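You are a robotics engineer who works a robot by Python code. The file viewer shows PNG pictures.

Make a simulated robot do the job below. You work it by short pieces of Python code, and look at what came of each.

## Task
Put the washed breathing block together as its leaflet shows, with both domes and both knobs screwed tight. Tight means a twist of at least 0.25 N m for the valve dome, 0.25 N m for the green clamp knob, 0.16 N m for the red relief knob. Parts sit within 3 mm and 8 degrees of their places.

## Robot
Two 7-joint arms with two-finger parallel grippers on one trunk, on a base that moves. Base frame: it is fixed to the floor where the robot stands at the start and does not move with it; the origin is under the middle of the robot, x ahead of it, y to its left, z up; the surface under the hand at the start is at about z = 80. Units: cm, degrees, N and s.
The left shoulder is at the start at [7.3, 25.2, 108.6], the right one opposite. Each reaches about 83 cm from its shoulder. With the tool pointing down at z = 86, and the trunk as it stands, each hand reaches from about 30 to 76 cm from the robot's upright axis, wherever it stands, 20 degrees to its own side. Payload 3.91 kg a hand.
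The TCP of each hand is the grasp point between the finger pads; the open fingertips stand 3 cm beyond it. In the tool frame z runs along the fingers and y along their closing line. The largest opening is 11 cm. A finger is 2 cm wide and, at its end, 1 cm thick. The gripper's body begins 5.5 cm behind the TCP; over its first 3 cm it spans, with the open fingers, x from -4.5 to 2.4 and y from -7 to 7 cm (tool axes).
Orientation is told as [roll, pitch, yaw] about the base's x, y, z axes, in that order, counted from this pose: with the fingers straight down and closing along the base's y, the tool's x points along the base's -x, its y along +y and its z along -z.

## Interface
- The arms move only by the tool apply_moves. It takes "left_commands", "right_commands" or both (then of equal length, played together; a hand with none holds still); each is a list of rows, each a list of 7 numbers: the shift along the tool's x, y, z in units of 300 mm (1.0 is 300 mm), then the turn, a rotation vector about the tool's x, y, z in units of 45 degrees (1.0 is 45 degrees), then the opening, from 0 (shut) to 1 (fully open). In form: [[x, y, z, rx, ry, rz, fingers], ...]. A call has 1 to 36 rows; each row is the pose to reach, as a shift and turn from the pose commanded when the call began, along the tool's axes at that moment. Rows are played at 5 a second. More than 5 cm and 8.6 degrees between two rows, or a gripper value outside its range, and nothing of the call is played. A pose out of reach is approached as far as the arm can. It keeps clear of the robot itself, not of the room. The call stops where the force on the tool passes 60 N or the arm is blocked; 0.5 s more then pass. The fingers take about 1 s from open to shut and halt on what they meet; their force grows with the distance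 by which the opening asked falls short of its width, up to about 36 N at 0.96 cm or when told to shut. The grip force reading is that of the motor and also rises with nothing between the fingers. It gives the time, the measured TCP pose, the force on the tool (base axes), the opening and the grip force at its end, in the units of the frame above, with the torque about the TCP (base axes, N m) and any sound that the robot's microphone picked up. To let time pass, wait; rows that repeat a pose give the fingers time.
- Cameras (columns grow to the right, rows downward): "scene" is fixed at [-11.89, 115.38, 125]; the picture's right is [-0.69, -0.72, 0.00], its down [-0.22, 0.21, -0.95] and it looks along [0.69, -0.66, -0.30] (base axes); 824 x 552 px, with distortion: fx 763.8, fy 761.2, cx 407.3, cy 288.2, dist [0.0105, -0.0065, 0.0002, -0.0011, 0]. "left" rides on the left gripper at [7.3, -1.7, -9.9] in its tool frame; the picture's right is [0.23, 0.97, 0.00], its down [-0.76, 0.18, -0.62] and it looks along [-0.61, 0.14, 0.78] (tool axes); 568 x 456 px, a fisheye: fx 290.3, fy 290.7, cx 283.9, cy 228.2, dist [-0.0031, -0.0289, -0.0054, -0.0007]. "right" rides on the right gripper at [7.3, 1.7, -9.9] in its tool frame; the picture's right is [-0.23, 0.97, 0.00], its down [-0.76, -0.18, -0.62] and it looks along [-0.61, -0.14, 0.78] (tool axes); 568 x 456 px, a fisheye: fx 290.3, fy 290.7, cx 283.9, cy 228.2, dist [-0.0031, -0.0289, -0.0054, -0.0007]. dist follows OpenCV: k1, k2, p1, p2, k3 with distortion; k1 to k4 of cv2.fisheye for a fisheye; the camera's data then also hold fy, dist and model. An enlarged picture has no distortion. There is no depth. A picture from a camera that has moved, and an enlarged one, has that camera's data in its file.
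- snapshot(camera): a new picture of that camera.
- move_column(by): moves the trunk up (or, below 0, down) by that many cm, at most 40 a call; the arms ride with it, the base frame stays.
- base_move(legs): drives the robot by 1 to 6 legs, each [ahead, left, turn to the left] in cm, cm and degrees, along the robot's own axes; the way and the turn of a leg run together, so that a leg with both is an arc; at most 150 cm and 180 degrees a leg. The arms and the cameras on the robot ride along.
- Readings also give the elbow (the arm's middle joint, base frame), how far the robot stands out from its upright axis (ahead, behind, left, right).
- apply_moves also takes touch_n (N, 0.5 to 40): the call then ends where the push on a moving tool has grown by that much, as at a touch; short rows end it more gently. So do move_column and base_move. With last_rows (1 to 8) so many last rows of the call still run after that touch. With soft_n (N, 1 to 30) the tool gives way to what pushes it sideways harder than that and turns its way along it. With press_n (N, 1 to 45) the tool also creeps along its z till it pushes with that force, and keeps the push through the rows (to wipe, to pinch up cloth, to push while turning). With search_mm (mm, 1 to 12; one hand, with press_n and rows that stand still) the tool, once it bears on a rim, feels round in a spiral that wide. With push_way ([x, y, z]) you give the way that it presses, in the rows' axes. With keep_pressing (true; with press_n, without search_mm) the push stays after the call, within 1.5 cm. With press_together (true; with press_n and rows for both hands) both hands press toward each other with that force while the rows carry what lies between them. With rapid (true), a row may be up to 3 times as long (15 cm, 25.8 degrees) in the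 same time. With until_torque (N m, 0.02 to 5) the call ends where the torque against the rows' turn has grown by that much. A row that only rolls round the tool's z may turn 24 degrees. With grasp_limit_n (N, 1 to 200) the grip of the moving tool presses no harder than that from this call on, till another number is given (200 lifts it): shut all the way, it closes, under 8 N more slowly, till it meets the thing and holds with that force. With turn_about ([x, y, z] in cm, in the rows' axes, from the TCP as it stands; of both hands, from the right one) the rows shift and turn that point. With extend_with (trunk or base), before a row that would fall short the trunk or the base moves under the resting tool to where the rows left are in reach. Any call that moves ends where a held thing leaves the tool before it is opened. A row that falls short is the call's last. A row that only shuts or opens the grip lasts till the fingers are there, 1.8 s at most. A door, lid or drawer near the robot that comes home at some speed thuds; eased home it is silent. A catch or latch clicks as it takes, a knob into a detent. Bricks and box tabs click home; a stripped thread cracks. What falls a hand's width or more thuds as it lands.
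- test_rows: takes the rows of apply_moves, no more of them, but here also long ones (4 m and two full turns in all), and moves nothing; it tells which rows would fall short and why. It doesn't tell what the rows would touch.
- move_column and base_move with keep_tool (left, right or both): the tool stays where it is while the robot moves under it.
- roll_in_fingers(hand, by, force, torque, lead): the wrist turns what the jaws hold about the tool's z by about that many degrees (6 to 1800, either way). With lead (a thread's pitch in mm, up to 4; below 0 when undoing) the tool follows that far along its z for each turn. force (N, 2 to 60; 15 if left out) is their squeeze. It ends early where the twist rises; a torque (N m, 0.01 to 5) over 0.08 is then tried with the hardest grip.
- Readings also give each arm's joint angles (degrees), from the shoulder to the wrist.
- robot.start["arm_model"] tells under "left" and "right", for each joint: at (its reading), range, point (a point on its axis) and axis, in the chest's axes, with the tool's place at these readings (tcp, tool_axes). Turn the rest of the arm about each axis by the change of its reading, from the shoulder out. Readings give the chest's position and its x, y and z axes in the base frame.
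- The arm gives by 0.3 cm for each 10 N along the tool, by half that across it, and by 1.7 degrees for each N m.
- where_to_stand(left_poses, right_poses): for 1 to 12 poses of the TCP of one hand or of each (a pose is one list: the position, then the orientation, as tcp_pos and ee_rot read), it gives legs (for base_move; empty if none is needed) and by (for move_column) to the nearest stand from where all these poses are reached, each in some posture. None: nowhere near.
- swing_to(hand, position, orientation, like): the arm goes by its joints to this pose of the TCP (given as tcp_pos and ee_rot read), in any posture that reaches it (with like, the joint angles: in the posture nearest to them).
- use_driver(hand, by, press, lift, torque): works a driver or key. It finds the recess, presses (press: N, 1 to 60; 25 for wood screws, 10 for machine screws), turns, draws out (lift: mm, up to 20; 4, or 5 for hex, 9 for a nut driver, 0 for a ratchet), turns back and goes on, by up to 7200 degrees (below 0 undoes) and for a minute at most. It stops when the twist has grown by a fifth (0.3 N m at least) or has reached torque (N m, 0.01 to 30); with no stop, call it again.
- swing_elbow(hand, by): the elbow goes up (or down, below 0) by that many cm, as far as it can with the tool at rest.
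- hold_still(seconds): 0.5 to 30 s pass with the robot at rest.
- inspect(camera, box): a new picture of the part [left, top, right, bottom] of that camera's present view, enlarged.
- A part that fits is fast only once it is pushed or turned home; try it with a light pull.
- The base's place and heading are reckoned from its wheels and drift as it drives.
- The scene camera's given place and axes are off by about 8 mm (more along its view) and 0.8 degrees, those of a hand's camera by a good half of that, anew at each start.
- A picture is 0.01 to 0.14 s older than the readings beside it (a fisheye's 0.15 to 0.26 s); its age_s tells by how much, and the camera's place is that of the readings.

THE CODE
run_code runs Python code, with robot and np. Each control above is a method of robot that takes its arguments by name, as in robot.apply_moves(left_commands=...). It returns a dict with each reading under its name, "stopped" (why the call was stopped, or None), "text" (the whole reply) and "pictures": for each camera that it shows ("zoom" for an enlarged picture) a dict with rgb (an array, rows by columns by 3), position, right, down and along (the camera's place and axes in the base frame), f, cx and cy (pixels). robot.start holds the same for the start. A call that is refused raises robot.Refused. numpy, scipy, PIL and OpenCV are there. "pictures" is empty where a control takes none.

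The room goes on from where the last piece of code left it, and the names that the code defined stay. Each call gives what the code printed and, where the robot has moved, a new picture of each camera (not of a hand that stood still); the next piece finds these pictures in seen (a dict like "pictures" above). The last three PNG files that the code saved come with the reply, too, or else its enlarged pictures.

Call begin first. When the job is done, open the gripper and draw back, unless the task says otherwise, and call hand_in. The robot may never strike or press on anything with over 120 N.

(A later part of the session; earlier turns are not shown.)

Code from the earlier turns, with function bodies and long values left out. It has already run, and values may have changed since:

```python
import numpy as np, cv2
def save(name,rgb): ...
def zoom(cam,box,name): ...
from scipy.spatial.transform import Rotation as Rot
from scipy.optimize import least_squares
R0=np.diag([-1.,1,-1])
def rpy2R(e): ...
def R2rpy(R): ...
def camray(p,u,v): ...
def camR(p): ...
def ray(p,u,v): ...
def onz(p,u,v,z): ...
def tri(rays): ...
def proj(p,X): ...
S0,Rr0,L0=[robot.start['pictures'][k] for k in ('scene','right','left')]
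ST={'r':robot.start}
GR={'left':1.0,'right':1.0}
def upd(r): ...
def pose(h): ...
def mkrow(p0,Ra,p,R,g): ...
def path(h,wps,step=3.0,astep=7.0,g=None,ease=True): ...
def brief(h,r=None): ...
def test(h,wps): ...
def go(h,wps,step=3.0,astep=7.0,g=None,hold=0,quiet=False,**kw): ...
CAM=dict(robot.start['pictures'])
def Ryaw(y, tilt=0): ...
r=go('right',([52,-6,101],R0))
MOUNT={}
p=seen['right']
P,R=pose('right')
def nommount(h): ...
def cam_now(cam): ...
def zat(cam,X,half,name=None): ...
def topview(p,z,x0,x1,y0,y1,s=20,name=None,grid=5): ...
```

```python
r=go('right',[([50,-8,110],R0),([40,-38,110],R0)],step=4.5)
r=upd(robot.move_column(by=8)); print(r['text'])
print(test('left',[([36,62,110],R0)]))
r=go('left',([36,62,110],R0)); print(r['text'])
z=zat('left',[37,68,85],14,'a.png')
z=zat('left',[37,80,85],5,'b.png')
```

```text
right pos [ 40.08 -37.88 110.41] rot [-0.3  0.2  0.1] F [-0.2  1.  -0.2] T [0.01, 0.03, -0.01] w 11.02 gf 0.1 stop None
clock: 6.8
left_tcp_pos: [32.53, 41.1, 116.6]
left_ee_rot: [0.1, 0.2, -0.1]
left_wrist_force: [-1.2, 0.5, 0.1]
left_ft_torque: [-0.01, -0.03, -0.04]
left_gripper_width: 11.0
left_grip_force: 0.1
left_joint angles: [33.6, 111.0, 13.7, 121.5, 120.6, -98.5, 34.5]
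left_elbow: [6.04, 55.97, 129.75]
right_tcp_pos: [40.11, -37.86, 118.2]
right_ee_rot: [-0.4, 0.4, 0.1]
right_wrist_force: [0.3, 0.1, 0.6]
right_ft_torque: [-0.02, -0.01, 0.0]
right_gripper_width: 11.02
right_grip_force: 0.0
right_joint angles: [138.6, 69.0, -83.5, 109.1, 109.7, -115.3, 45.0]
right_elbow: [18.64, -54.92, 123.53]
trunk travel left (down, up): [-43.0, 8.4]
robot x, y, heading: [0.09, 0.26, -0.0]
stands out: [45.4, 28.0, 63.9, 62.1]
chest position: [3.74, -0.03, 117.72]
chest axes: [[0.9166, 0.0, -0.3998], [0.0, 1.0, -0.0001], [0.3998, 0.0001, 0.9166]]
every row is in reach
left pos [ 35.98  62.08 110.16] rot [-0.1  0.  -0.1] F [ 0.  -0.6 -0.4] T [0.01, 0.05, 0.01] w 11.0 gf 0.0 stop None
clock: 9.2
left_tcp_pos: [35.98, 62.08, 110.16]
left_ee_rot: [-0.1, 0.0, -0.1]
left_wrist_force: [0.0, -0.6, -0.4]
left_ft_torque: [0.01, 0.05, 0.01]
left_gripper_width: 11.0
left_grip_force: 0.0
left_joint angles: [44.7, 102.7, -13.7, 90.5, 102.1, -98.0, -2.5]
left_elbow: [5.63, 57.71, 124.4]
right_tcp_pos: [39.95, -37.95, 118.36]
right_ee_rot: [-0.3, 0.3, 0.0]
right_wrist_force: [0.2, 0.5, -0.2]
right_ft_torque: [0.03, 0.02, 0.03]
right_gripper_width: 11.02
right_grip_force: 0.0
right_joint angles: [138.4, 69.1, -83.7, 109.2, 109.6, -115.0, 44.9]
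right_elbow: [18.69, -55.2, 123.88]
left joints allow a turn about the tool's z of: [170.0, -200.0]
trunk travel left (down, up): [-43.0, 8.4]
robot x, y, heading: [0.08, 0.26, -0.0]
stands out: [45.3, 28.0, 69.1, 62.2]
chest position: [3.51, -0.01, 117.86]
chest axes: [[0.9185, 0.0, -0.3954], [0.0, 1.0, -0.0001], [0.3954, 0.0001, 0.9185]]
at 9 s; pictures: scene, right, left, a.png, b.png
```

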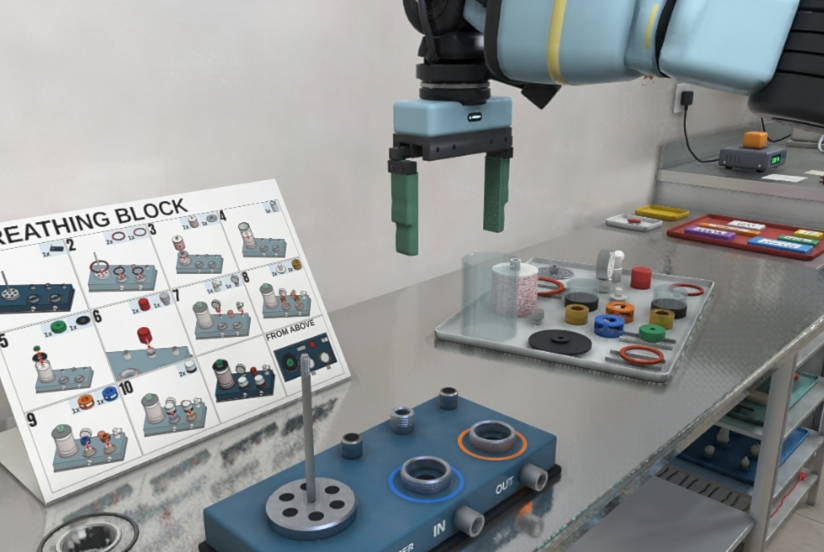

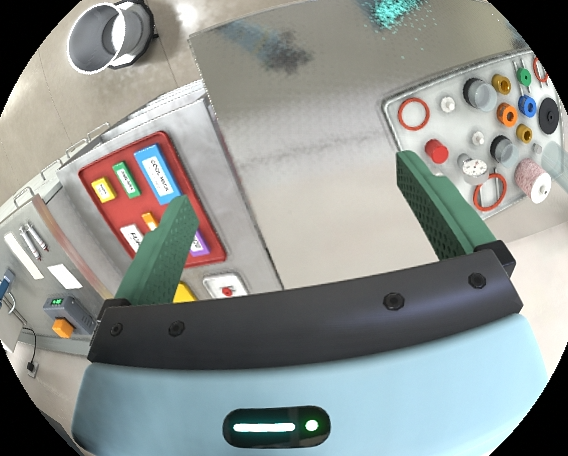

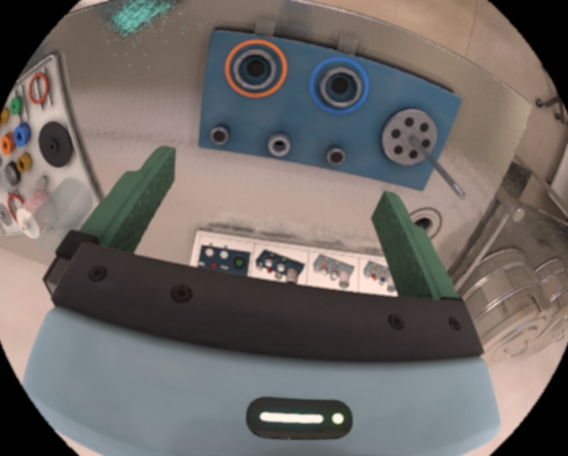

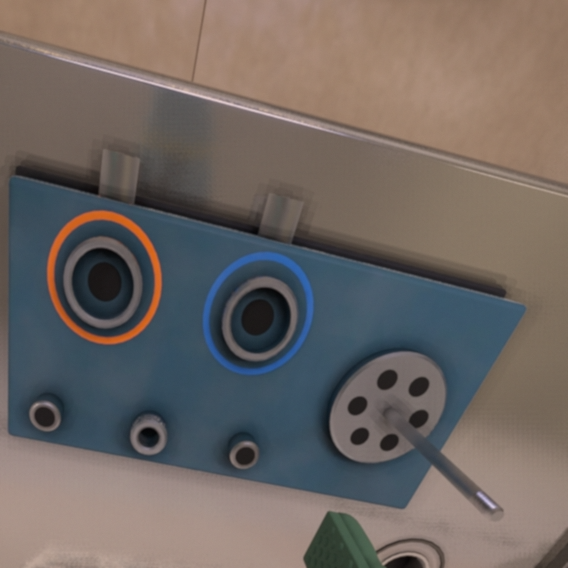

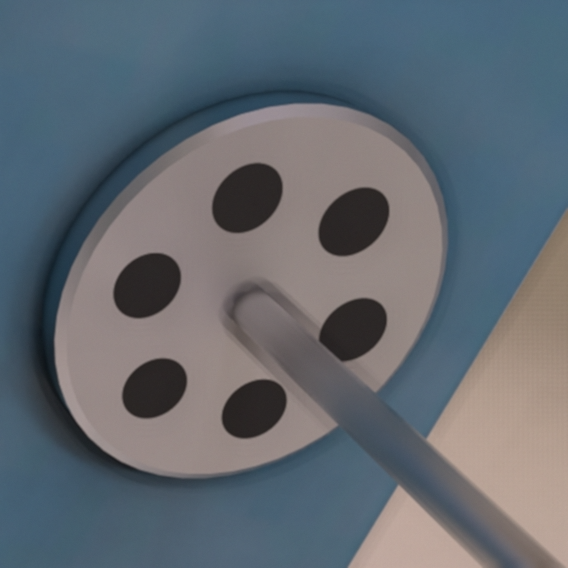

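```python
FEAT={'OUT':[33.7,57.7,84.5],'IN':[33.7,68.2,84.5],'ABS':[36.9,79.8,85.4],'P':[42.6,62.8,86]}
CAL=[]
def grab(names=('OUT','IN','ABS','P')):
    d={'tcp':pose('left'),'j':ST['r']['left_joint angles']}
    p=cam_now('left')
    for n in names:
        uv=proj(p,FEAT[n])[0]
        if 20<uv[0]<548 and 15<uv[1]<290:
            d[n]=zat('left',FEAT[n],5 if n!='P' else 9.5)
    CAL.append(d); return d
def sheet(ims,name,n=4,s=284):
    ims=[cv2.resize(np.ascontiguousarray(i),(s,int(s*ims[0].shape[0]/ims[0].shape[1])),interpolation=cv2.INTER_AREA) for i in ims]
    while len(ims)%n: ims.append(np.zeros_like(ims[0]))
    save(name,np.vstack([np.hstack(ims[i:i+n]) for i in range(0,len(ims),n)]))
grab()
for P,y in [([37,66,108],-55),([36,66,108],-110),([35,67,108],-160),([38,68,108],0),([38,68,108],55),([36,70,108],110)]:
    r=go('left',(P,Ryaw(y)),hold=3); print(r['left_joint angles']); grab()
    if r['stopped']: break
sheet([d[n]['rgb'] for d in CAL for n in FEAT if n in d],'a.png',n=7,s=200)
```

```text
left pos [ 36.93  65.99 108.16] rot [  0.2  -0.2 -54.5] F [ 0.1 -0.3  0.1] T [0.02, 0.02, -0.02] w 11.0 gf 0.2 stop None
[35.2, 98.9, -5.7, 81.4, 97.8, -97.4, -64.0]
left pos [ 35.97  65.97 107.82] rot [  -0.1    0.1 -110.1] F [ 0.1  0.9 -0.4] T [0.0, 0.02, 0.02] w 11.0 gf 0.0 stop None
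[44.9, 99.2, -15.4, 83.4, 97.7, -97.5, -119.1]
left pos [ 35.1   66.92 108.12] rot [   0.    -0.1 -160.1] F [ 0.  -0.4  0.1] T [0.02, -0.01, 0.0] w 11.0 gf 0.0 stop None
[49.6, 100.2, -20.7, 82.3, 98.3, -97.1, -171.4]
left pos [ 37.96  67.94 107.96] rot [0. 0. 0.] F [-0.2  0.5 -0.1] T [-0.01, 0.01, 0.02] w 11.0 gf 0.0 stop None
[19.6, 105.8, -0.4, 74.4, 106.3, -90.4, -15.1]
left pos [ 37.97  68.21 107.94] rot [ 0.   0.2 54.8] F [-0.7  0.  -0.9] T [0.01, 0.02, -0.01] w 11.0 gf 0.1 stop None
[19.2, 109.8, -4.8, 74.0, 111.6, -86.9, 38.1]
left pos [ 35.96  69.97 108.04] rot [ -0.3  -0.1 110.3] F [ 0.2 -0.9  0.4] T [-0.02, 0.04, -0.03] w 11.0 gf 0.0 stop None
[22.9, 113.3, -15.5, 73.3, 116.9, -82.4, 88.8]
at 28 s; pictures: scene, left, a.png
```

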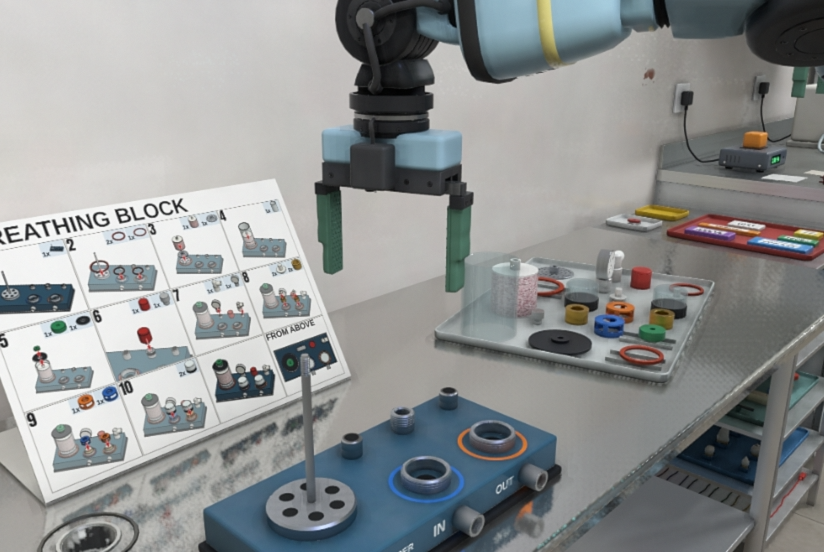

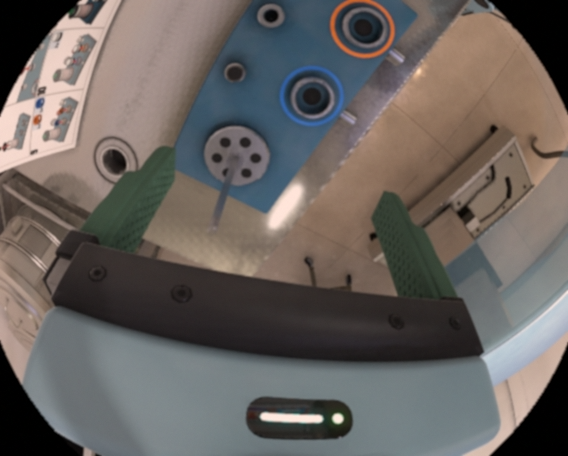

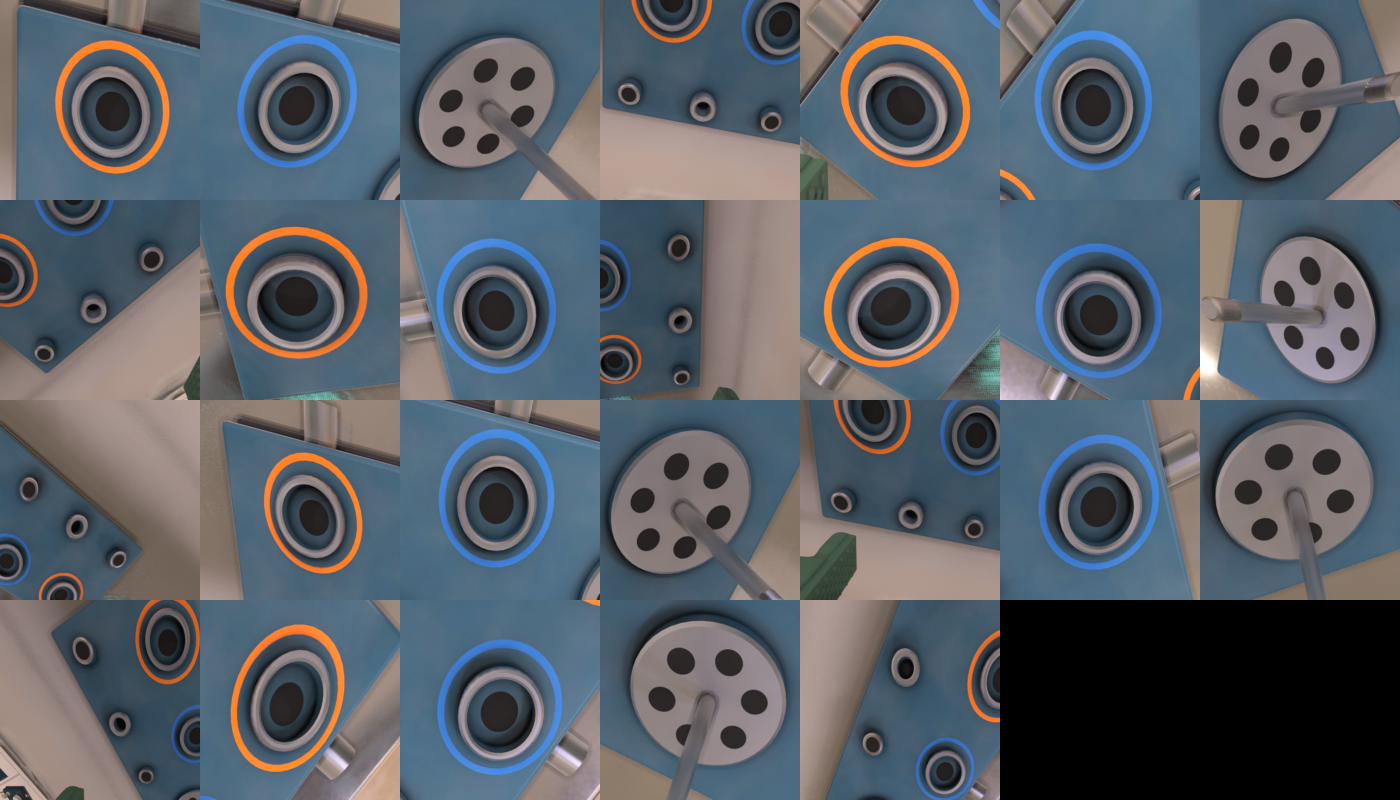

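```python
print(proj(S0,[[28.7,60.4,120.06]]))
seq=[([36,58,106],Ryaw(90)),([36,58,96],Ryaw(90)),([38,58,95],Ryaw(0)),([36,58,96],Ryaw(-90)),([36,58,98],Ryaw(-90,35)),([34,58,100],Ryaw(-150,35)),([36,58,98],Ryaw(-60,0)),([38,60,100],Ryaw(0,-25)),([38,60,100],rpy2R([25,0,0])),([38,60,100],rpy2R([0,0,0]))]
for P,R in seq:
    t=test('left',[(P,R)])
    if 'every row' not in t: print('skip',P,t); continue
    r=go('left',(P,R),hold=3); print(r['left_joint angles']); grab()
    if r['stopped']: break
sheet([d[n]['rgb'] for d in CAL[7:] for n in FEAT if n in d],'a.png',n=8,s=180)
z=zat('scene',pose('left')[0]+[0,0,8],16,'b.png')
```

```text
[[539.01 106.98]]
left pos [ 36.05  57.98 106.03] rot [-0.1  0.  89.8] F [-0.6 -0.2  0.8] T [0.01, -0.02, 0.03] w 11.0 gf 0.1 stop None
[33.7, 116.3, -21.6, 101.0, 114.2, -76.2, 90.5]
left pos [35.92 57.86 96.02] rot [-0.1  0.  89.8] F [0.6 0.3 0.5] T [0.02, -0.04, 0.0] w 11.0 gf 0.0 stop None
[28.0, 109.5, -26.3, 102.7, 105.8, -65.6, 93.9]
left pos [38.   57.97 94.93] rot [0.1 0.2 0.4] F [-0.4 -0.2 -0.1] T [0.02, -0.02, -0.03] w 11.0 gf 0.0 stop None
[28.4, 98.9, -18.3, 98.8, 96.9, -75.8, 6.5]
left pos [36.12 58.09 96.06] rot [ -0.1  -0.1 -90.1] F [ 0.5  0.8 -0.2] T [0.02, -0.02, -0.02] w 11.0 gf 0.0 stop None
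[37.3, 103.9, -29.7, 102.1, 100.5, -72.3, -84.9]
left pos [35.83 57.98 98.07] rot [  0.1  35.  -90. ] F [0.1 0.9 0.9] T [-0.04, -0.03, 0.01] w 11.0 gf 0.1 stop None
[18.1, 107.9, -13.1, 119.5, 66.2, -83.7, -54.7]
left pos [34.02 58.01 99.9 ] rot [   0.3   35.2 -149.6] F [ 0.6 -0.1  0.2] T [0.03, -0.02, 0.0] w 11.0 gf 0.1 stop None
[39.0, 130.3, -51.7, 128.2, 55.6, -24.8, -97.9]
left pos [35.94 58.11 98.03] rot [ -0.2   0.2 -60.1] F [-0.3 -0.5 -0.1] T [-0.04, -0.03, -0.01] w 11.0 gf 0.0 stop None
[21.1, 117.7, -24.8, 102.3, 114.9, -60.5, -60.1]
left pos [ 38.    59.89 100.04] rot [ -0.1 -25.1  -0.3] F [-0.6 -0.2  0.2] T [0.0, 0.0, 0.01] w 11.0 gf 0.1 stop None
[32.1, 124.6, -43.1, 107.9, 127.6, -28.9, -14.8]
left pos [38.03 60.02 99.98] rot [25.1  0.2  0.4] F [ 0.4 -0.5 -0.3] T [-0.02, 0.0, -0.05] w 11.0 gf 0.1 stop None
[1.2, 142.2, -24.1, 108.6, 105.5, -41.4, 20.5]
left pos [ 37.99  60.01 100.02] rot [ 0.  -0.3 -0.1] F [-0.7  1.1  0.1] T [-0.02, -0.02, 0.01] w 11.0 gf 0.0 stop None
[15.5, 119.8, -20.0, 95.2, 120.7, -61.9, -6.0]
at 56 s; pictures: scene, left, a.png, b.png
```

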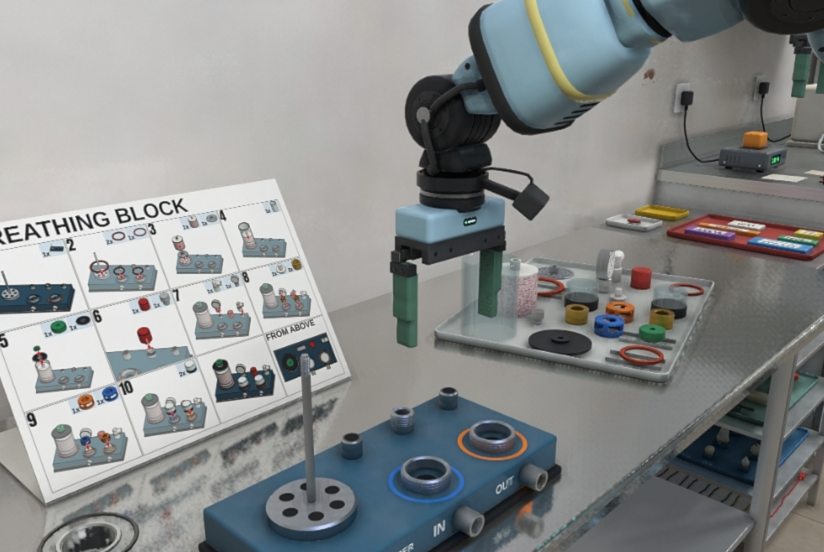

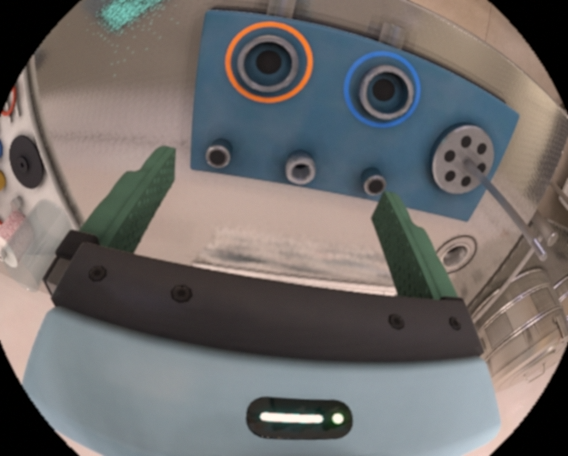

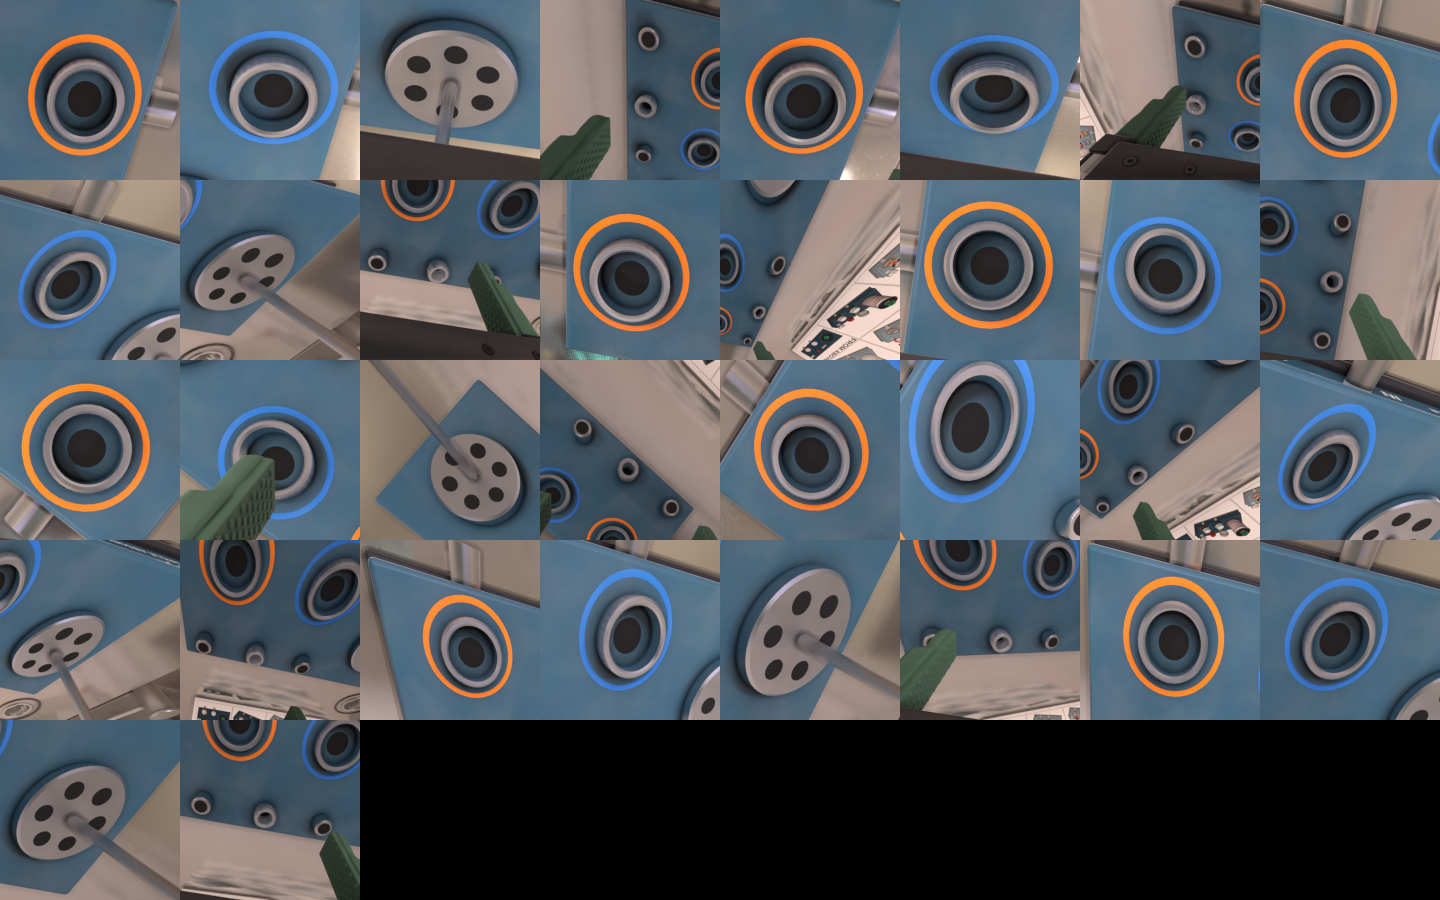

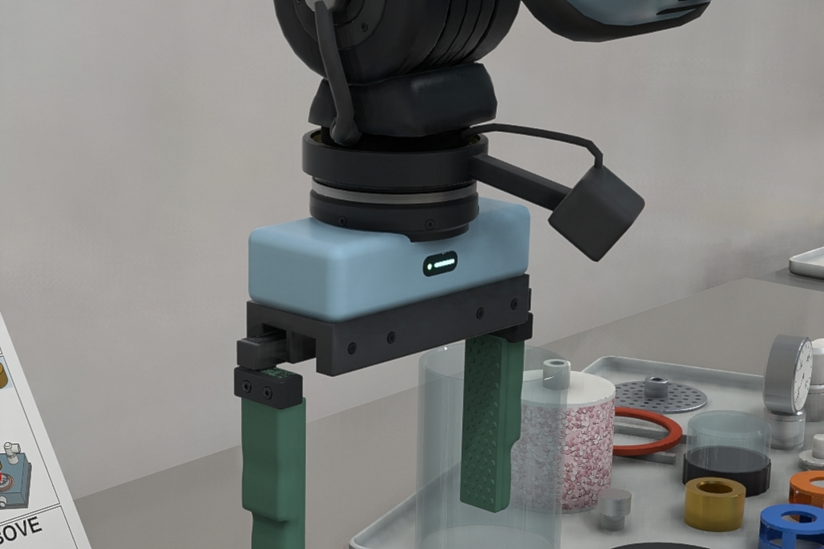

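```python
from scipy.ndimage import map_coordinates, gaussian_filter, gaussian_filter1d
def chan(rgb,kind):
    f=rgb.astype(np.float32)
    if kind=='red': return (f[...,0]-0.5*f[...,1]-0.5*f[...,2])[...,None]
    if kind=='blue': return (f[...,2]-0.6*f[...,1]-0.4*f[...,0])[...,None]
    if kind=='green': return (f[...,1]-0.5*f[...,0]-0.5*f[...,2])[...,None]
    if kind=='yellow': return (0.5*f[...,1]+0.5*f[...,0]-f[...,2])[...,None]
    if kind=='bright': return f.mean(2)[...,None]
    if kind=='dark': return -f.mean(2)[...,None]
    if kind=='darkb': return -f[...,2:3]
    return f
def samp(p,F,X):
    sh=X.shape[:-1]; uv=proj(p,X.reshape(-1,3))
    out=np.stack([map_coordinates(F[...,k],[uv[:,1],uv[:,0]],order=1,cval=np.nan) for k in range(F.shape[2])],-1)
    return out.reshape(sh+(F.shape[2],))
def edgeresp(pr,kind,sign):
    g=np.gradient(pr,axis=-2)
    if kind=='any': return np.nan_to_num(np.linalg.norm(g,axis=-1))
    return np.nan_to_num(-sign*g[...,0])
def circfit(xy,c,r,fixr=False,sc=0.01):
    f=lambda q:np.hypot(xy[:,0]-q[0],xy[:,1]-q[1])-(r if fixr else q[2])
    s=least_squares(f,[c[0],c[1]] if fixr else [c[0],c[1],r],loss='cauchy',f_scale=sc)
    return s.x[:2],(r if fixr else s.x[2]),f(s.x)
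def fitc(p,c0,r0,kind='any',sign=1,coarse=0.6,rs=0.0,d=0.08,arc=None,fixr=False,N=120,B=None,sm=1.0):
    """circle in the plane through c0 (axes B, default horizontal). sign=1: feature is high inside."""
    F=gaussian_filter(chan(p['rgb'],kind),(sm,sm,0)); c0=np.array(c0,float)
    B=np.eye(3) if B is None else B
    an=np.radians(np.arange(N)*360/N if arc is None else np.concatenate([np.linspace(a,b,max(8,int(N*(b-a)/360))) for a,b in np.atleast_2d(arc)]))
    U=np.stack([np.cos(an),np.sin(an)],1)
    W=lambda xy:c0+xy[...,0:1]*B[:,0]+xy[...,1:2]*B[:,1]
    c=np.zeros(2); r=r0
    if coarse>0:
        st=0.025; ext=r0+rs+coarse+0.2; g=np.arange(-ext,ext,st)
        T=samp(p,F,W(np.stack(np.meshgrid(g,g,indexing='ij'),-1)))
        T=gaussian_filter(T,(1.2,1.2,0)); gx,gy=np.nan_to_num(np.gradient(T,axis=0)),np.nan_to_num(np.gradient(T,axis=1))
        o=np.arange(-coarse,coarse+1e-6,st); best=-1e9
        for rr in np.arange(r0-rs,r0+rs+1e-6,st):
            I=np.round((o[:,None]+rr*U[:,0][None]+ext)/st).astype(int); J=np.round((o[:,None]+rr*U[:,1][None]+ext)/st).astype(int)
            G=gx[I[:,None,:],J[None,:,:]]*U[:,0][:,None]+gy[I[:,None,:],J[None,:,:]]*U[:,1][:,None]
            G=np.linalg.norm(G,axis=-1) if kind=='any' else np.maximum(-sign*G[...,0],0)
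            Sx=np.sqrt(G).mean(-1); k=np.unravel_index(Sx.argmax(),Sx.shape)
            if Sx[k]>best: best=Sx[k]; c=np.array([o[k[0]],o[k[1]]]); r=rr
    for it in range(3):
        t=np.linspace(-d,d,33); xy=c+(r+t)[None,:,None]*U[:,None,:]
        e=edgeresp(samp(p,F,W(xy)),kind,sign); e=gaussian_filter1d(e,1.5,axis=1)
        k=e.argmax(1); ok=(k>0)&(k<32); ii=np.arange(len(k)); kk=np.clip(k,1,31)
        a,b,cc=e[ii,kk-1],e[ii,kk],e[ii,kk+1]; off=np.clip(0.5*(a-cc)/np.minimum(a-2*b+cc,-1e-9),-1,1)
        ok&=b>0.3*np.percentile(b,70)
        if ok.sum()<8: return None
        pts=(c+(r+t[kk]+off*(t[1]-t[0]))[:,None]*U)[ok]
        c,r,res=circfit(pts,c,r,fixr)
    inl=np.abs(res)<0.025
    return dict(c=W(c),r=r,inl=inl.sum()/len(an),rms=float(np.sqrt(np.mean(res[inl]**2))) if inl.any() else 9,pts=W(pts[inl]),B=B)
def draw(p,fits,name=None,im=None):
    im=np.ascontiguousarray(p['rgb']).copy() if im is None else im
    for f in fits:
        if f is None: continue
        if not isinstance(f,dict): f=dict(c=np.array(f[0],float),r=f[1],B=np.eye(3) if len(f)<3 else f[2])
        an=np.linspace(0,2*np.pi,90); X=f['c']+f['r']*(np.cos(an)[:,None]*f['B'][:,0]+np.sin(an)[:,None]*f['B'][:,1])
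        for u,v in proj(p,X): cv2.circle(im,(int(round(u*8)),int(round(v*8))),4,(0,255,0),-1,cv2.LINE_AA,3)
        u,v=proj(p,f['c'])[0]; cv2.drawMarker(im,(int(round(u)),int(round(v))),(255,255,0),0,7)
    if name: save(name,im)
    return im
def sf(f): return 'None' if f is None else 'c %s r %.3f inl %.2f rms %.3f'%(np.round(f['c'],3).tolist(),f['r'],f['inl'],f['rms'])
d=CAL[0]
f=fitc(d['OUT'],[33.7,57.7,84.3],3.3,'red',coarse=1.2,rs=0.4); print(sf(f))
f2=fitc(d['IN'],[33.7,68.2,84.3],3.3,'blue',coarse=1.2,rs=0.4); print(sf(f2))
topview(d['ABS'],85.4,31,43,74,86,40,'b.png',grid=1)
topview(d['P'],86.2,38,48,52,74,40,'c.png',grid=1)
sheet([draw(d['OUT'],[f]),draw(d['IN'],[f2])],'a.png',n=2,s=500)
```

```text
c [33.659, 57.97, 84.3] r 3.657 inl 1.00 rms 0.003
c [33.33, 68.292, 84.3] r 3.656 inl 1.00 rms 0.004
at 56 s; pictures: b.png, c.png, a.png
```

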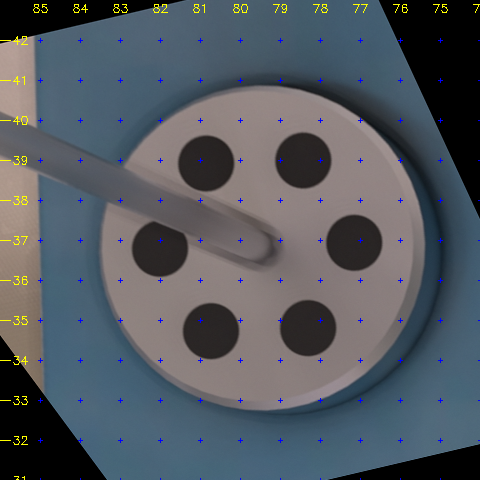

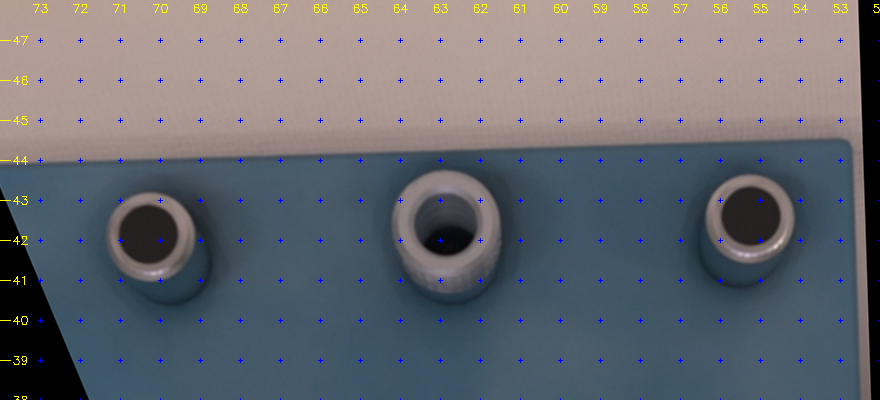

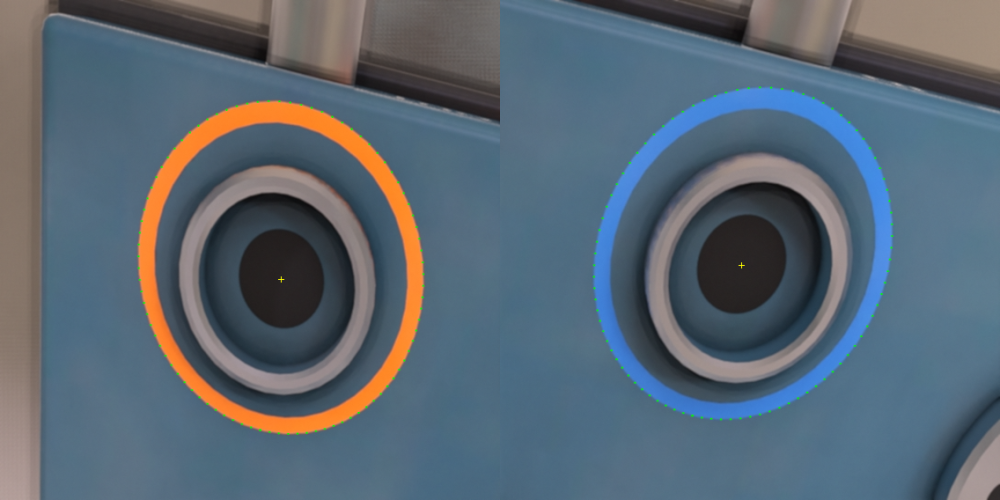

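```python
C0={'OUT':([33.66,57.97,84.3],3.657,'red','OUT'),'IN':([33.33,68.29,84.3],3.657,'blue','IN'),'p1':([42.15,70.3,86.2],0.73,'dark','P'),'p3':([42.6,55.25,86.2],0.73,'dark','P')}
for k in range(6):
    a=np.radians(91.7+60*k); C0['h%d'%k]=([36.87+2.43*np.cos(a),79.6+2.43*np.sin(a),85.4],0.7,'dark','ABS')
OBS=[]
for i,d in enumerate(CAL):
    s=''
    for n,(c,r0,kind,pic) in C0.items():
        if pic not in d: continue
        f=fitc(d[pic],c,r0,kind,coarse=1.0 if r0>1 else 0.8,rs=0.1 if r0>1 else 0.05)
        if f is None or f['inl']<0.8: continue
        p=d[pic]; pts=f['pts'][::max(1,len(f['pts'])//24)]
        v=(pts-p['position'])@camR(p); v/=np.linalg.norm(v,axis=1)[:,None]
        OBS.append((i,n,v))
        if n in('OUT','IN','h0'): s+=' %s %s %.3f'%(n,f['c'][:2],f['r'])
    print(i,s)
names=list(C0)
def viewpose(i,src):
    d=CAL[i]
    if src=='tcp': return d['tcp']
    p=[d[n] for n in FEAT if n in d][0]; t,M=MOUNT0['left']; R=camR(p)@M.T
    return p['position']-R@t,R
MOUNT0={h:nommount(h) for h in ('left','right')}
def bundle(src,sp=0.05,sa=0.08):
    nv=len(CAL); VP=[viewpose(i,src) for i in range(nv)]
    x0=np.concatenate([np.zeros(6),np.concatenate([list(C0[n][0])+[C0[n][1]] for n in names]),np.zeros(6*nv)])
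    def res(x):
        t=MOUNT0['left'][0]+x[:3]; M=Rot.from_rotvec(x[3:6],degrees=True).as_matrix()@MOUNT0['left'][1]
        Cc=x[6:6+4*len(names)].reshape(-1,4); E=x[6+4*len(names):].reshape(-1,6); out=[]
        Rs=Rot.from_rotvec(E[:,3:],degrees=True).as_matrix()
        for i,n,v in OBS:
            P,R=VP[i]; R=Rs[i]@R; o=P+E[i,:3]+R@t; dd=v@(R@M).T; c=Cc[names.index(n)]
            X=o+dd*((c[2]-o[2])/dd[:,2])[:,None]
            out.append((np.hypot(X[:,0]-c[0],X[:,1]-c[1])-c[3])/0.015)
        out+= [(E[:,:3]/sp).ravel(),(E[:,3:]/sa).ravel(),x[:3]/0.5,x[3:6]/0.6]
        return np.concatenate(out)
    s=least_squares(res,x0); x=s.x; cov=np.linalg.inv(s.jac.T@s.jac)
    E=x[6+4*len(names):].reshape(-1,6)
    print(src,'cost',s.cost,'mount',np.round(x[:6],3).tolist(),'sd',np.round(np.sqrt(np.diag(cov))[:6],3).tolist(),'pose err rms',np.round(E.std(0),3).tolist(),'img rms',0.015*s.fun[:-6*nv-6].std())
    return x
xa=bundle('tcp'); xb=bundle('cam')
for n,a,b in zip(names,xa[6:46].reshape(-1,4),xb[6:46].reshape(-1,4)): print(n,np.round(a,3).tolist(),np.round(b,3).tolist())
print(np.array([viewpose(i,'cam')[0]-viewpose(i,'tcp')[0] for i in range(len(CAL))]).std(0))
```

```text
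0  OUT [33.66 57.97] 3.657 IN [33.33 68.29] 3.656 h0 [36.78 82.  ] 0.699
1  OUT [33.58 57.75] 3.679 IN [33.25 68.12] 3.679 h0 [36.72 81.85] 0.706
2  OUT [33.49 57.89] 3.675 IN [33.16 68.27] 3.681
3  OUT [33.7  57.87] 3.683 IN [33.37 68.25] 3.672 h0 [36.73 81.95] 0.700
4  OUT [33.53 57.49] 3.687 IN [33.21 67.88] 3.682 h0 [36.68 81.64] 0.704
5  IN [33.39 67.98] 3.680
6  OUT [33.68 57.83] 3.693 IN [33.38 68.23] 3.676
7  OUT [33.72 57.8 ] 3.676 IN [33.4  68.14] 3.660
8  OUT [33.7  57.81] 3.687 IN [33.4  68.17] 3.665
9  OUT [33.58 57.71] 3.704 IN [33.22 68.16] 3.706
10  OUT [33.4  57.87] 3.689
11  OUT [33.5  58.01] 3.696 IN [33.17 68.46] 3.702
12  OUT [33.81 58.06] 3.694 IN [33.5  68.49] 3.688
13  OUT [33.5  57.67] 3.694
14  IN [33.4  68.08] 3.705 h0 [36.9  82.04] 0.694
15  OUT [33.5  57.81] 3.698 IN [33.15 68.24] 3.694
16  OUT [33.62 57.67] 3.676 IN [33.29 68.05] 3.675
tcp cost 319.69389746752717 mount [0.095, 0.258, -0.062, 0.172, -0.449, 0.041] sd [0.02, 0.018, 0.063, 0.025, 0.025, 0.087] pose err rms [0.047, 0.092, 0.063, 0.065, 0.052, 0.076] img rms 0.006103871619570934
cam cost 307.15075215292995 mount [0.057, 0.238, -0.164, 0.128, -0.326, 0.192] sd [0.02, 0.018, 0.063, 0.025, 0.025, 0.087] pose err rms [0.049, 0.076, 0.063, 0.05, 0.054, 0.07] img rms 0.006090810831887329
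OUT [33.603, 57.871, 84.801, 3.641] [33.634, 57.87, 84.856, 3.64]
IN [33.306, 68.139, 84.792, 3.636] [33.345, 68.139, 84.845, 3.636]
p1 [42.034, 70.093, 86.768, 0.734] [42.073, 70.083, 86.821, 0.733]
p3 [42.465, 55.128, 86.765, 0.734] [42.488, 55.122, 86.824, 0.734]
h0 [36.708, 81.612, 86.086, 0.687] [36.757, 81.608, 86.139, 0.687]
h1 [34.671, 80.354, 86.084, 0.689] [34.72, 80.353, 86.138, 0.689]
h2 [34.74, 77.963, 86.081, 0.689] [34.787, 77.961, 86.135, 0.689]
h3 [36.847, 76.826, 86.085, 0.688] [36.892, 76.821, 86.138, 0.688]
h4 [38.884, 78.08, 86.088, 0.687] [38.931, 78.075, 86.141, 0.687]
h5 [38.815, 80.47, 86.091, 0.687] [38.863, 80.465, 86.143, 0.687]
[0.08 0.08 0.08]
at 56 s; pictures: none, as the robot has not moved
```

```python
_vp=viewpose
def viewpose(i,src):
    if src!='avg': return _vp(i,src)
    (a,A),(b,Bm)=_vp(i,'tcp'),_vp(i,'cam')
    return (a+b)/2,Rot.from_matrix([A,Bm]).mean().as_matrix()
xc=bundle('avg',0.05,0.06)
print(np.round(xc[46:].reshape(-1,6),2))
MOUNT['left']=(MOUNT0['left'][0]+xc[:3],Rot.from_rotvec(xc[3:6],degrees=True).as_matrix()@MOUNT0['left'][1])
BM={n:(v[:3].copy(),v[3]) for n,v in zip(names,xc[6:46].reshape(-1,4))}
for n in BM: print(n,np.round(BM[n][0],3).tolist(),round(BM[n][1],3))
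ABS=np.mean([BM['h%d'%k][0] for k in range(6)],0); print('ABS',ABS)
r=go('left',([38,45,108],R0))
SZ={n:zat('scene',c,7) for n,c in [('OUT',BM['OUT'][0]),('IN',BM['IN'][0]),('ABS',ABS),('p1',BM['p1'][0]),('p3',BM['p3'][0])]}
SO=[]
for n in names:
    p=SZ[n if n in SZ else 'ABS']; f=fitc(p,BM[n][0]+([0,0,0]),BM[n][1],C0[n][2],coarse=1.2 if n in SZ else 1.1,rs=0.05)
    print(n,sf(f))
sheet([draw(SZ[n],[BM[k] for k in BM]) for n in SZ],'a.png',n=3,s=460)
```

```text
avg cost 304.56210199905496 mount [0.076, 0.248, -0.113, 0.153, -0.386, 0.112] sd [0.02, 0.017, 0.062, 0.021, 0.021, 0.074] pose err rms [0.038, 0.077, 0.051, 0.048, 0.036, 0.063] img rms 0.006107362599142501
[[-0.09 -0.26  0.14 -0.1   0.06  0.02]
 [-0.02  0.02 -0.1  -0.    0.06 -0.01]
 [ 0.03 -0.04  0.01 -0.03 -0.01 -0.04]
 [-0.02  0.02 -0.05  0.07 -0.05 -0.06]
 [ 0.01  0.09 -0.04 -0.01  0.03  0.05]
 [-0.02 -0.01  0.01  0.01 -0.03  0.05]
 [ 0.04 -0.08 -0.02 -0.02 -0.02  0.11]
 [-0.05  0.01 -0.    0.03  0.01  0.02]
 [ 0.03  0.08  0.01  0.04  0.05  0.08]
 [-0.01  0.04  0.05  0.08 -0.03 -0.12]
 [ 0.01 -0.01  0.03  0.01 -0.01 -0.02]
 [-0.    0.02 -0.04  0.03  0.   -0.08]
 [-0.03  0.01 -0.02  0.04 -0.   -0.06]
 [ 0.04  0.04  0.01 -0.05 -0.03  0.1 ]
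 [ 0.    0.04 -0.03  0.07  0.   -0.02]
 [ 0.08  0.02 -0.02 -0.07 -0.08  0.04]
 [ 0.01  0.    0.05  0.04 -0.02 -0.06]]
OUT [33.618, 57.868, 84.827] 3.641
IN [33.324, 68.138, 84.816] 3.636
p1 [42.053, 70.088, 86.791] 0.734
p3 [42.477, 55.124, 86.793] 0.734
h0 [36.73, 81.611, 86.106] 0.687
h1 [34.693, 80.354, 86.106] 0.689
h2 [34.762, 77.962, 86.104] 0.689
h3 [36.868, 76.823, 86.107] 0.688
h4 [38.906, 78.078, 86.109] 0.687
h5 [38.838, 80.469, 86.111] 0.687
ABS [36.8  79.22 86.11]
left pos [ 37.96  44.95 108.07] rot [-0.1  0.   0. ] F [-0.4 -1.1 -0.7] T [0.03, 0.0, 0.01] w 11.0 gf 0.0 stop None
OUT c [33.957, 58.545, 84.827] r 3.661 inl 0.57 rms 0.012
IN c [33.525, 68.978, 84.816] r 3.660 inl 0.62 rms 0.013
p1 c [42.397, 70.871, 86.791] r 0.755 inl 1.00 rms 0.008
p3 c [43.11, 55.582, 86.793] r 0.760 inl 0.95 rms 0.008
h0 c [36.773, 82.594, 86.106] r 0.699 inl 1.00 rms 0.005
h1 c [34.733, 81.331, 86.106] r 0.700 inl 1.00 rms 0.005
h2 c [34.844, 78.909, 86.104] r 0.700 inl 1.00 rms 0.005
h3 c [36.992, 77.753, 86.107] r 0.700 inl 1.00 rms 0.005
h4 c [39.019, 79.0, 86.109] r 0.717 inl 0.56 rms 0.006
h5 c [38.92, 81.442, 86.111] r 0.699 inl 1.00 rms 0.005
at 58 s; pictures: scene, left, a.png
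```

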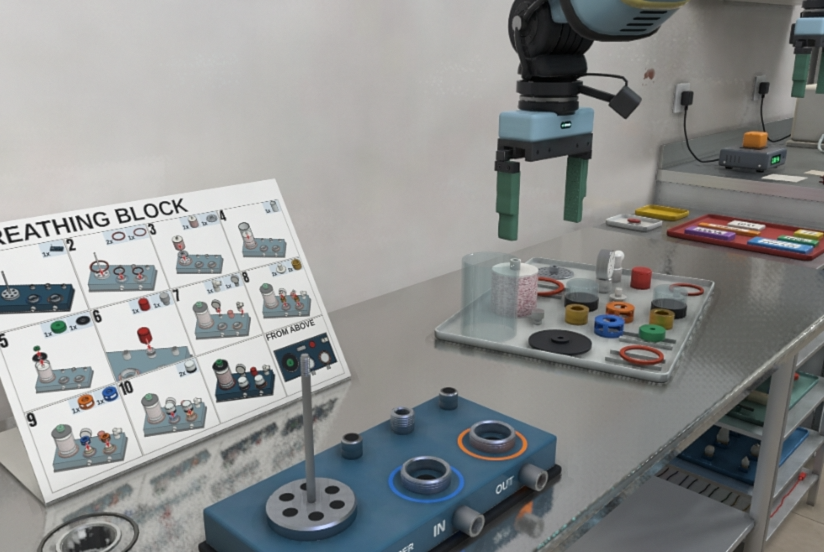

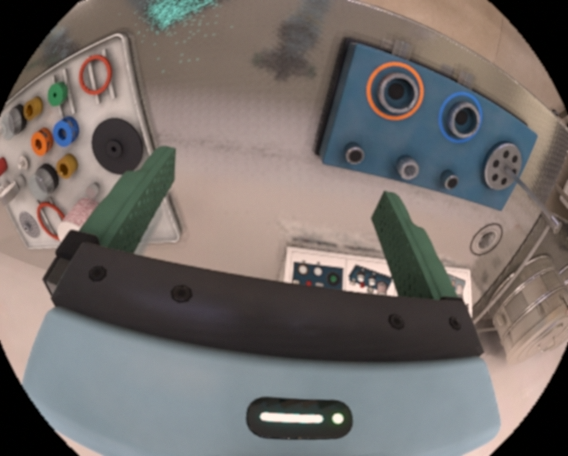

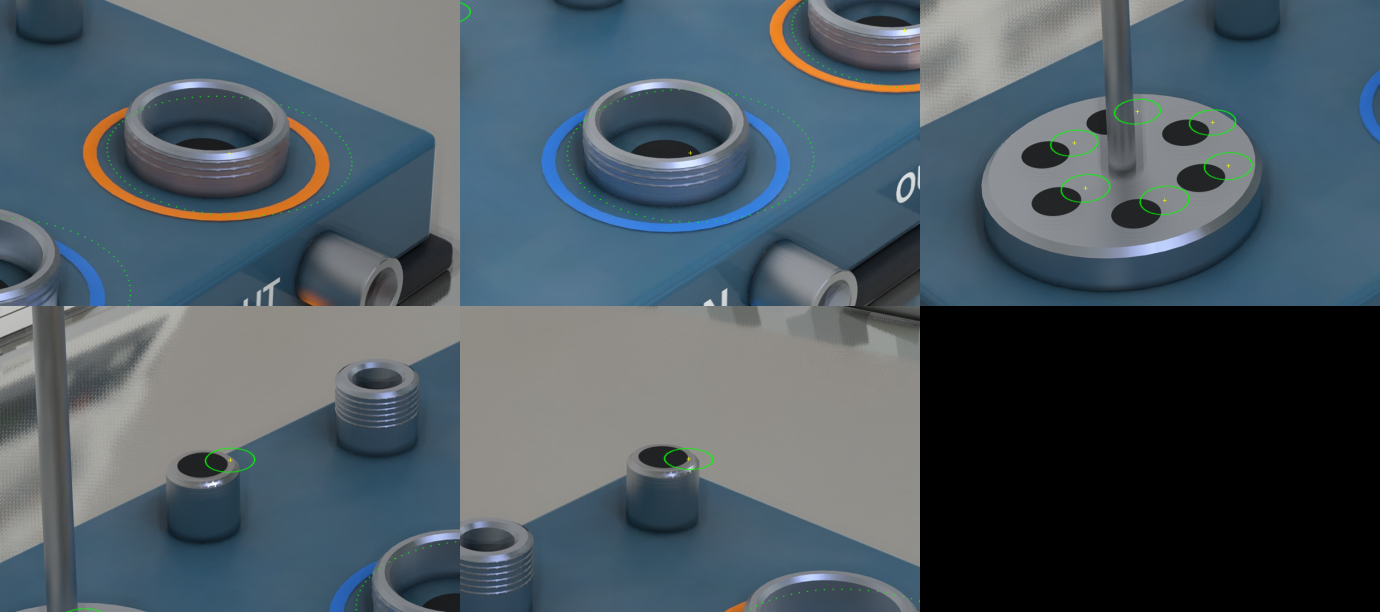

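```python
SO=[]
for n in names:
    p=SZ[n if n in SZ else 'ABS']; f=fitc(p,BM[n][0]+[0.2,0.8,0],BM[n][1],C0[n][2],coarse=0.7,rs=0.05,arc=(40,230) if n in('OUT','IN') else None)
    if f['inl']<0.75: print('drop',n); continue
    v=(f['pts']-p['position'])@camR(p); v/=np.linalg.norm(v,axis=1)[:,None]; SO.append((n,v[::4]))
def sres(x):
    o=S0['position']+x[:3]; R=Rot.from_rotvec(x[3:6],degrees=True).as_matrix()@camR(S0); out=[]
    for n,v in SO:
        c,r=BM[n]; dd=v@R.T; X=o+dd*((c[2]-o[2])/dd[:,2])[:,None]
        out.append((np.hypot(X[:,0]-c[0],X[:,1]-c[1])-r-0.008)/0.02)
    return np.concatenate(out+[x[:3]/0.8,x[3:]/0.8])
s=least_squares(sres,np.zeros(6),loss='soft_l1'); print(s.x,np.sqrt(np.diag(np.linalg.inv(s.jac.T@s.jac))),0.02*s.fun.std())
SCN=(S0['position']+s.x[:3],Rot.from_rotvec(s.x[3:6],degrees=True).as_matrix()@camR(S0))
def setpose(p,o,C):
    p=dict(p); p.update(position=np.array(o),right=C[:,0],down=C[:,1],along=C[:,2]); return p
def cam_now(cam):
    p=robot.start['pictures'][cam]
    if cam=='scene': return setpose(p,*SCN)
    P,R=pose(cam); t,M=MOUNT[cam]
    return setpose(p,P+R@t,R@M)
def fixpic(z,cam):
    if cam=='scene': z=setpose(z,*SCN); z['cam']=cam; return z
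    t0,M0=MOUNT0[cam]; Rc=camR(z)@M0.T; Pc=z['position']-Rc@t0; P,R=pose(cam)
    if np.linalg.norm(P-Pc)<0.45: P=(P+Pc)/2; R=Rot.from_matrix([R,Rc]).mean().as_matrix()
    else: P,R=Pc,Rc; print('pose mismatch',pose(cam)[0],Pc)
    t,M=MOUNT[cam]; z=setpose(z,P+R@t,R@M); z['tcp']=(P,R); z['cam']=cam; return z
def zat(cam,X,half,name=None):
    p=cam_now(cam); X=np.array(X,float)
    uv=proj(p,X)[0]; d=np.linalg.norm(X-p['position'])
    hp=half/d*p['f']; H,W=p['rgb'].shape[:2]; hv=hp*(0.667 if cam=='scene' else 1)
    box=[max(0,uv[0]-hp),max(0,uv[1]-hv),min(W,uv[0]+hp),min(H,uv[1]+hv)]
    z=fixpic(robot.inspect(camera=cam,box=[int(round(b)) for b in box])['pictures']['zoom'],cam)
    if name: save(name,z['rgb'])
    return z
def snap(cam): return fixpic(robot.snapshot(camera=cam)['pictures'][cam],cam)
def sideview(p,c,w,z0,z1,s=60,name=None,grid=1):
    """vertical plane through axis c, facing the camera"""
    c=np.array(c,float)[:2]; d=c-p['position'][:2]; d/=np.linalg.norm(d); e=np.array([d[1],-d[0]])
    a=-w+(np.arange(int(2*w*s))+.5)/s; zs=z1-(np.arange(int((z1-z0)*s))+.5)/s
    Z,A=np.meshgrid(zs,a,indexing='ij'); X=np.stack([c[0]+A*e[0],c[1]+A*e[1],Z],-1)
    uv=proj(p,X.reshape(-1,3)).reshape(Z.shape+(2,)).astype(np.float32)
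    im=cv2.remap(np.ascontiguousarray(p['rgb']),uv[...,0],uv[...,1],cv2.INTER_CUBIC)
    for z in np.arange(np.ceil(z0/grid)*grid,z1,grid):
        v=int((z1-z)*s); cv2.putText(im,'%g'%z,(2,v+4),0,.4,(255,255,0),1)
        for y in np.arange(-np.floor(w/grid)*grid,w,grid): cv2.drawMarker(im,(int((y+w)*s),v),(255,0,0) if abs(y)<1e-6 else (0,0,255),0,5)
    if name: save(name,im)
    return im
p2=(BM['p1'][0]+BM['p3'][0])/2
z=zat('scene',[ABS[0],ABS[1],94],16); sideview(z,ABS,5,83,104,45,'a.png')
z=zat('scene',BM['IN'][0],6); a=sideview(z,BM['IN'][0],4,82.5,88.5,90)
z=zat('scene',p2,6); b=sideview(z,p2,2.5,83,89,90)
z=zat('scene',BM['p1'][0],6); c=sideview(z,BM['p1'][0],2,83,89,90); save('b.png',np.hstack([a,b,c]))
```

```text
drop h4
[ 0.51 -1.25  0.71  0.61  0.5  -0.24] [0.04 0.02 0.05 0.02 0.03 0.02] 0.007452866921460232
at 58 s; pictures: a.png, b.png
```

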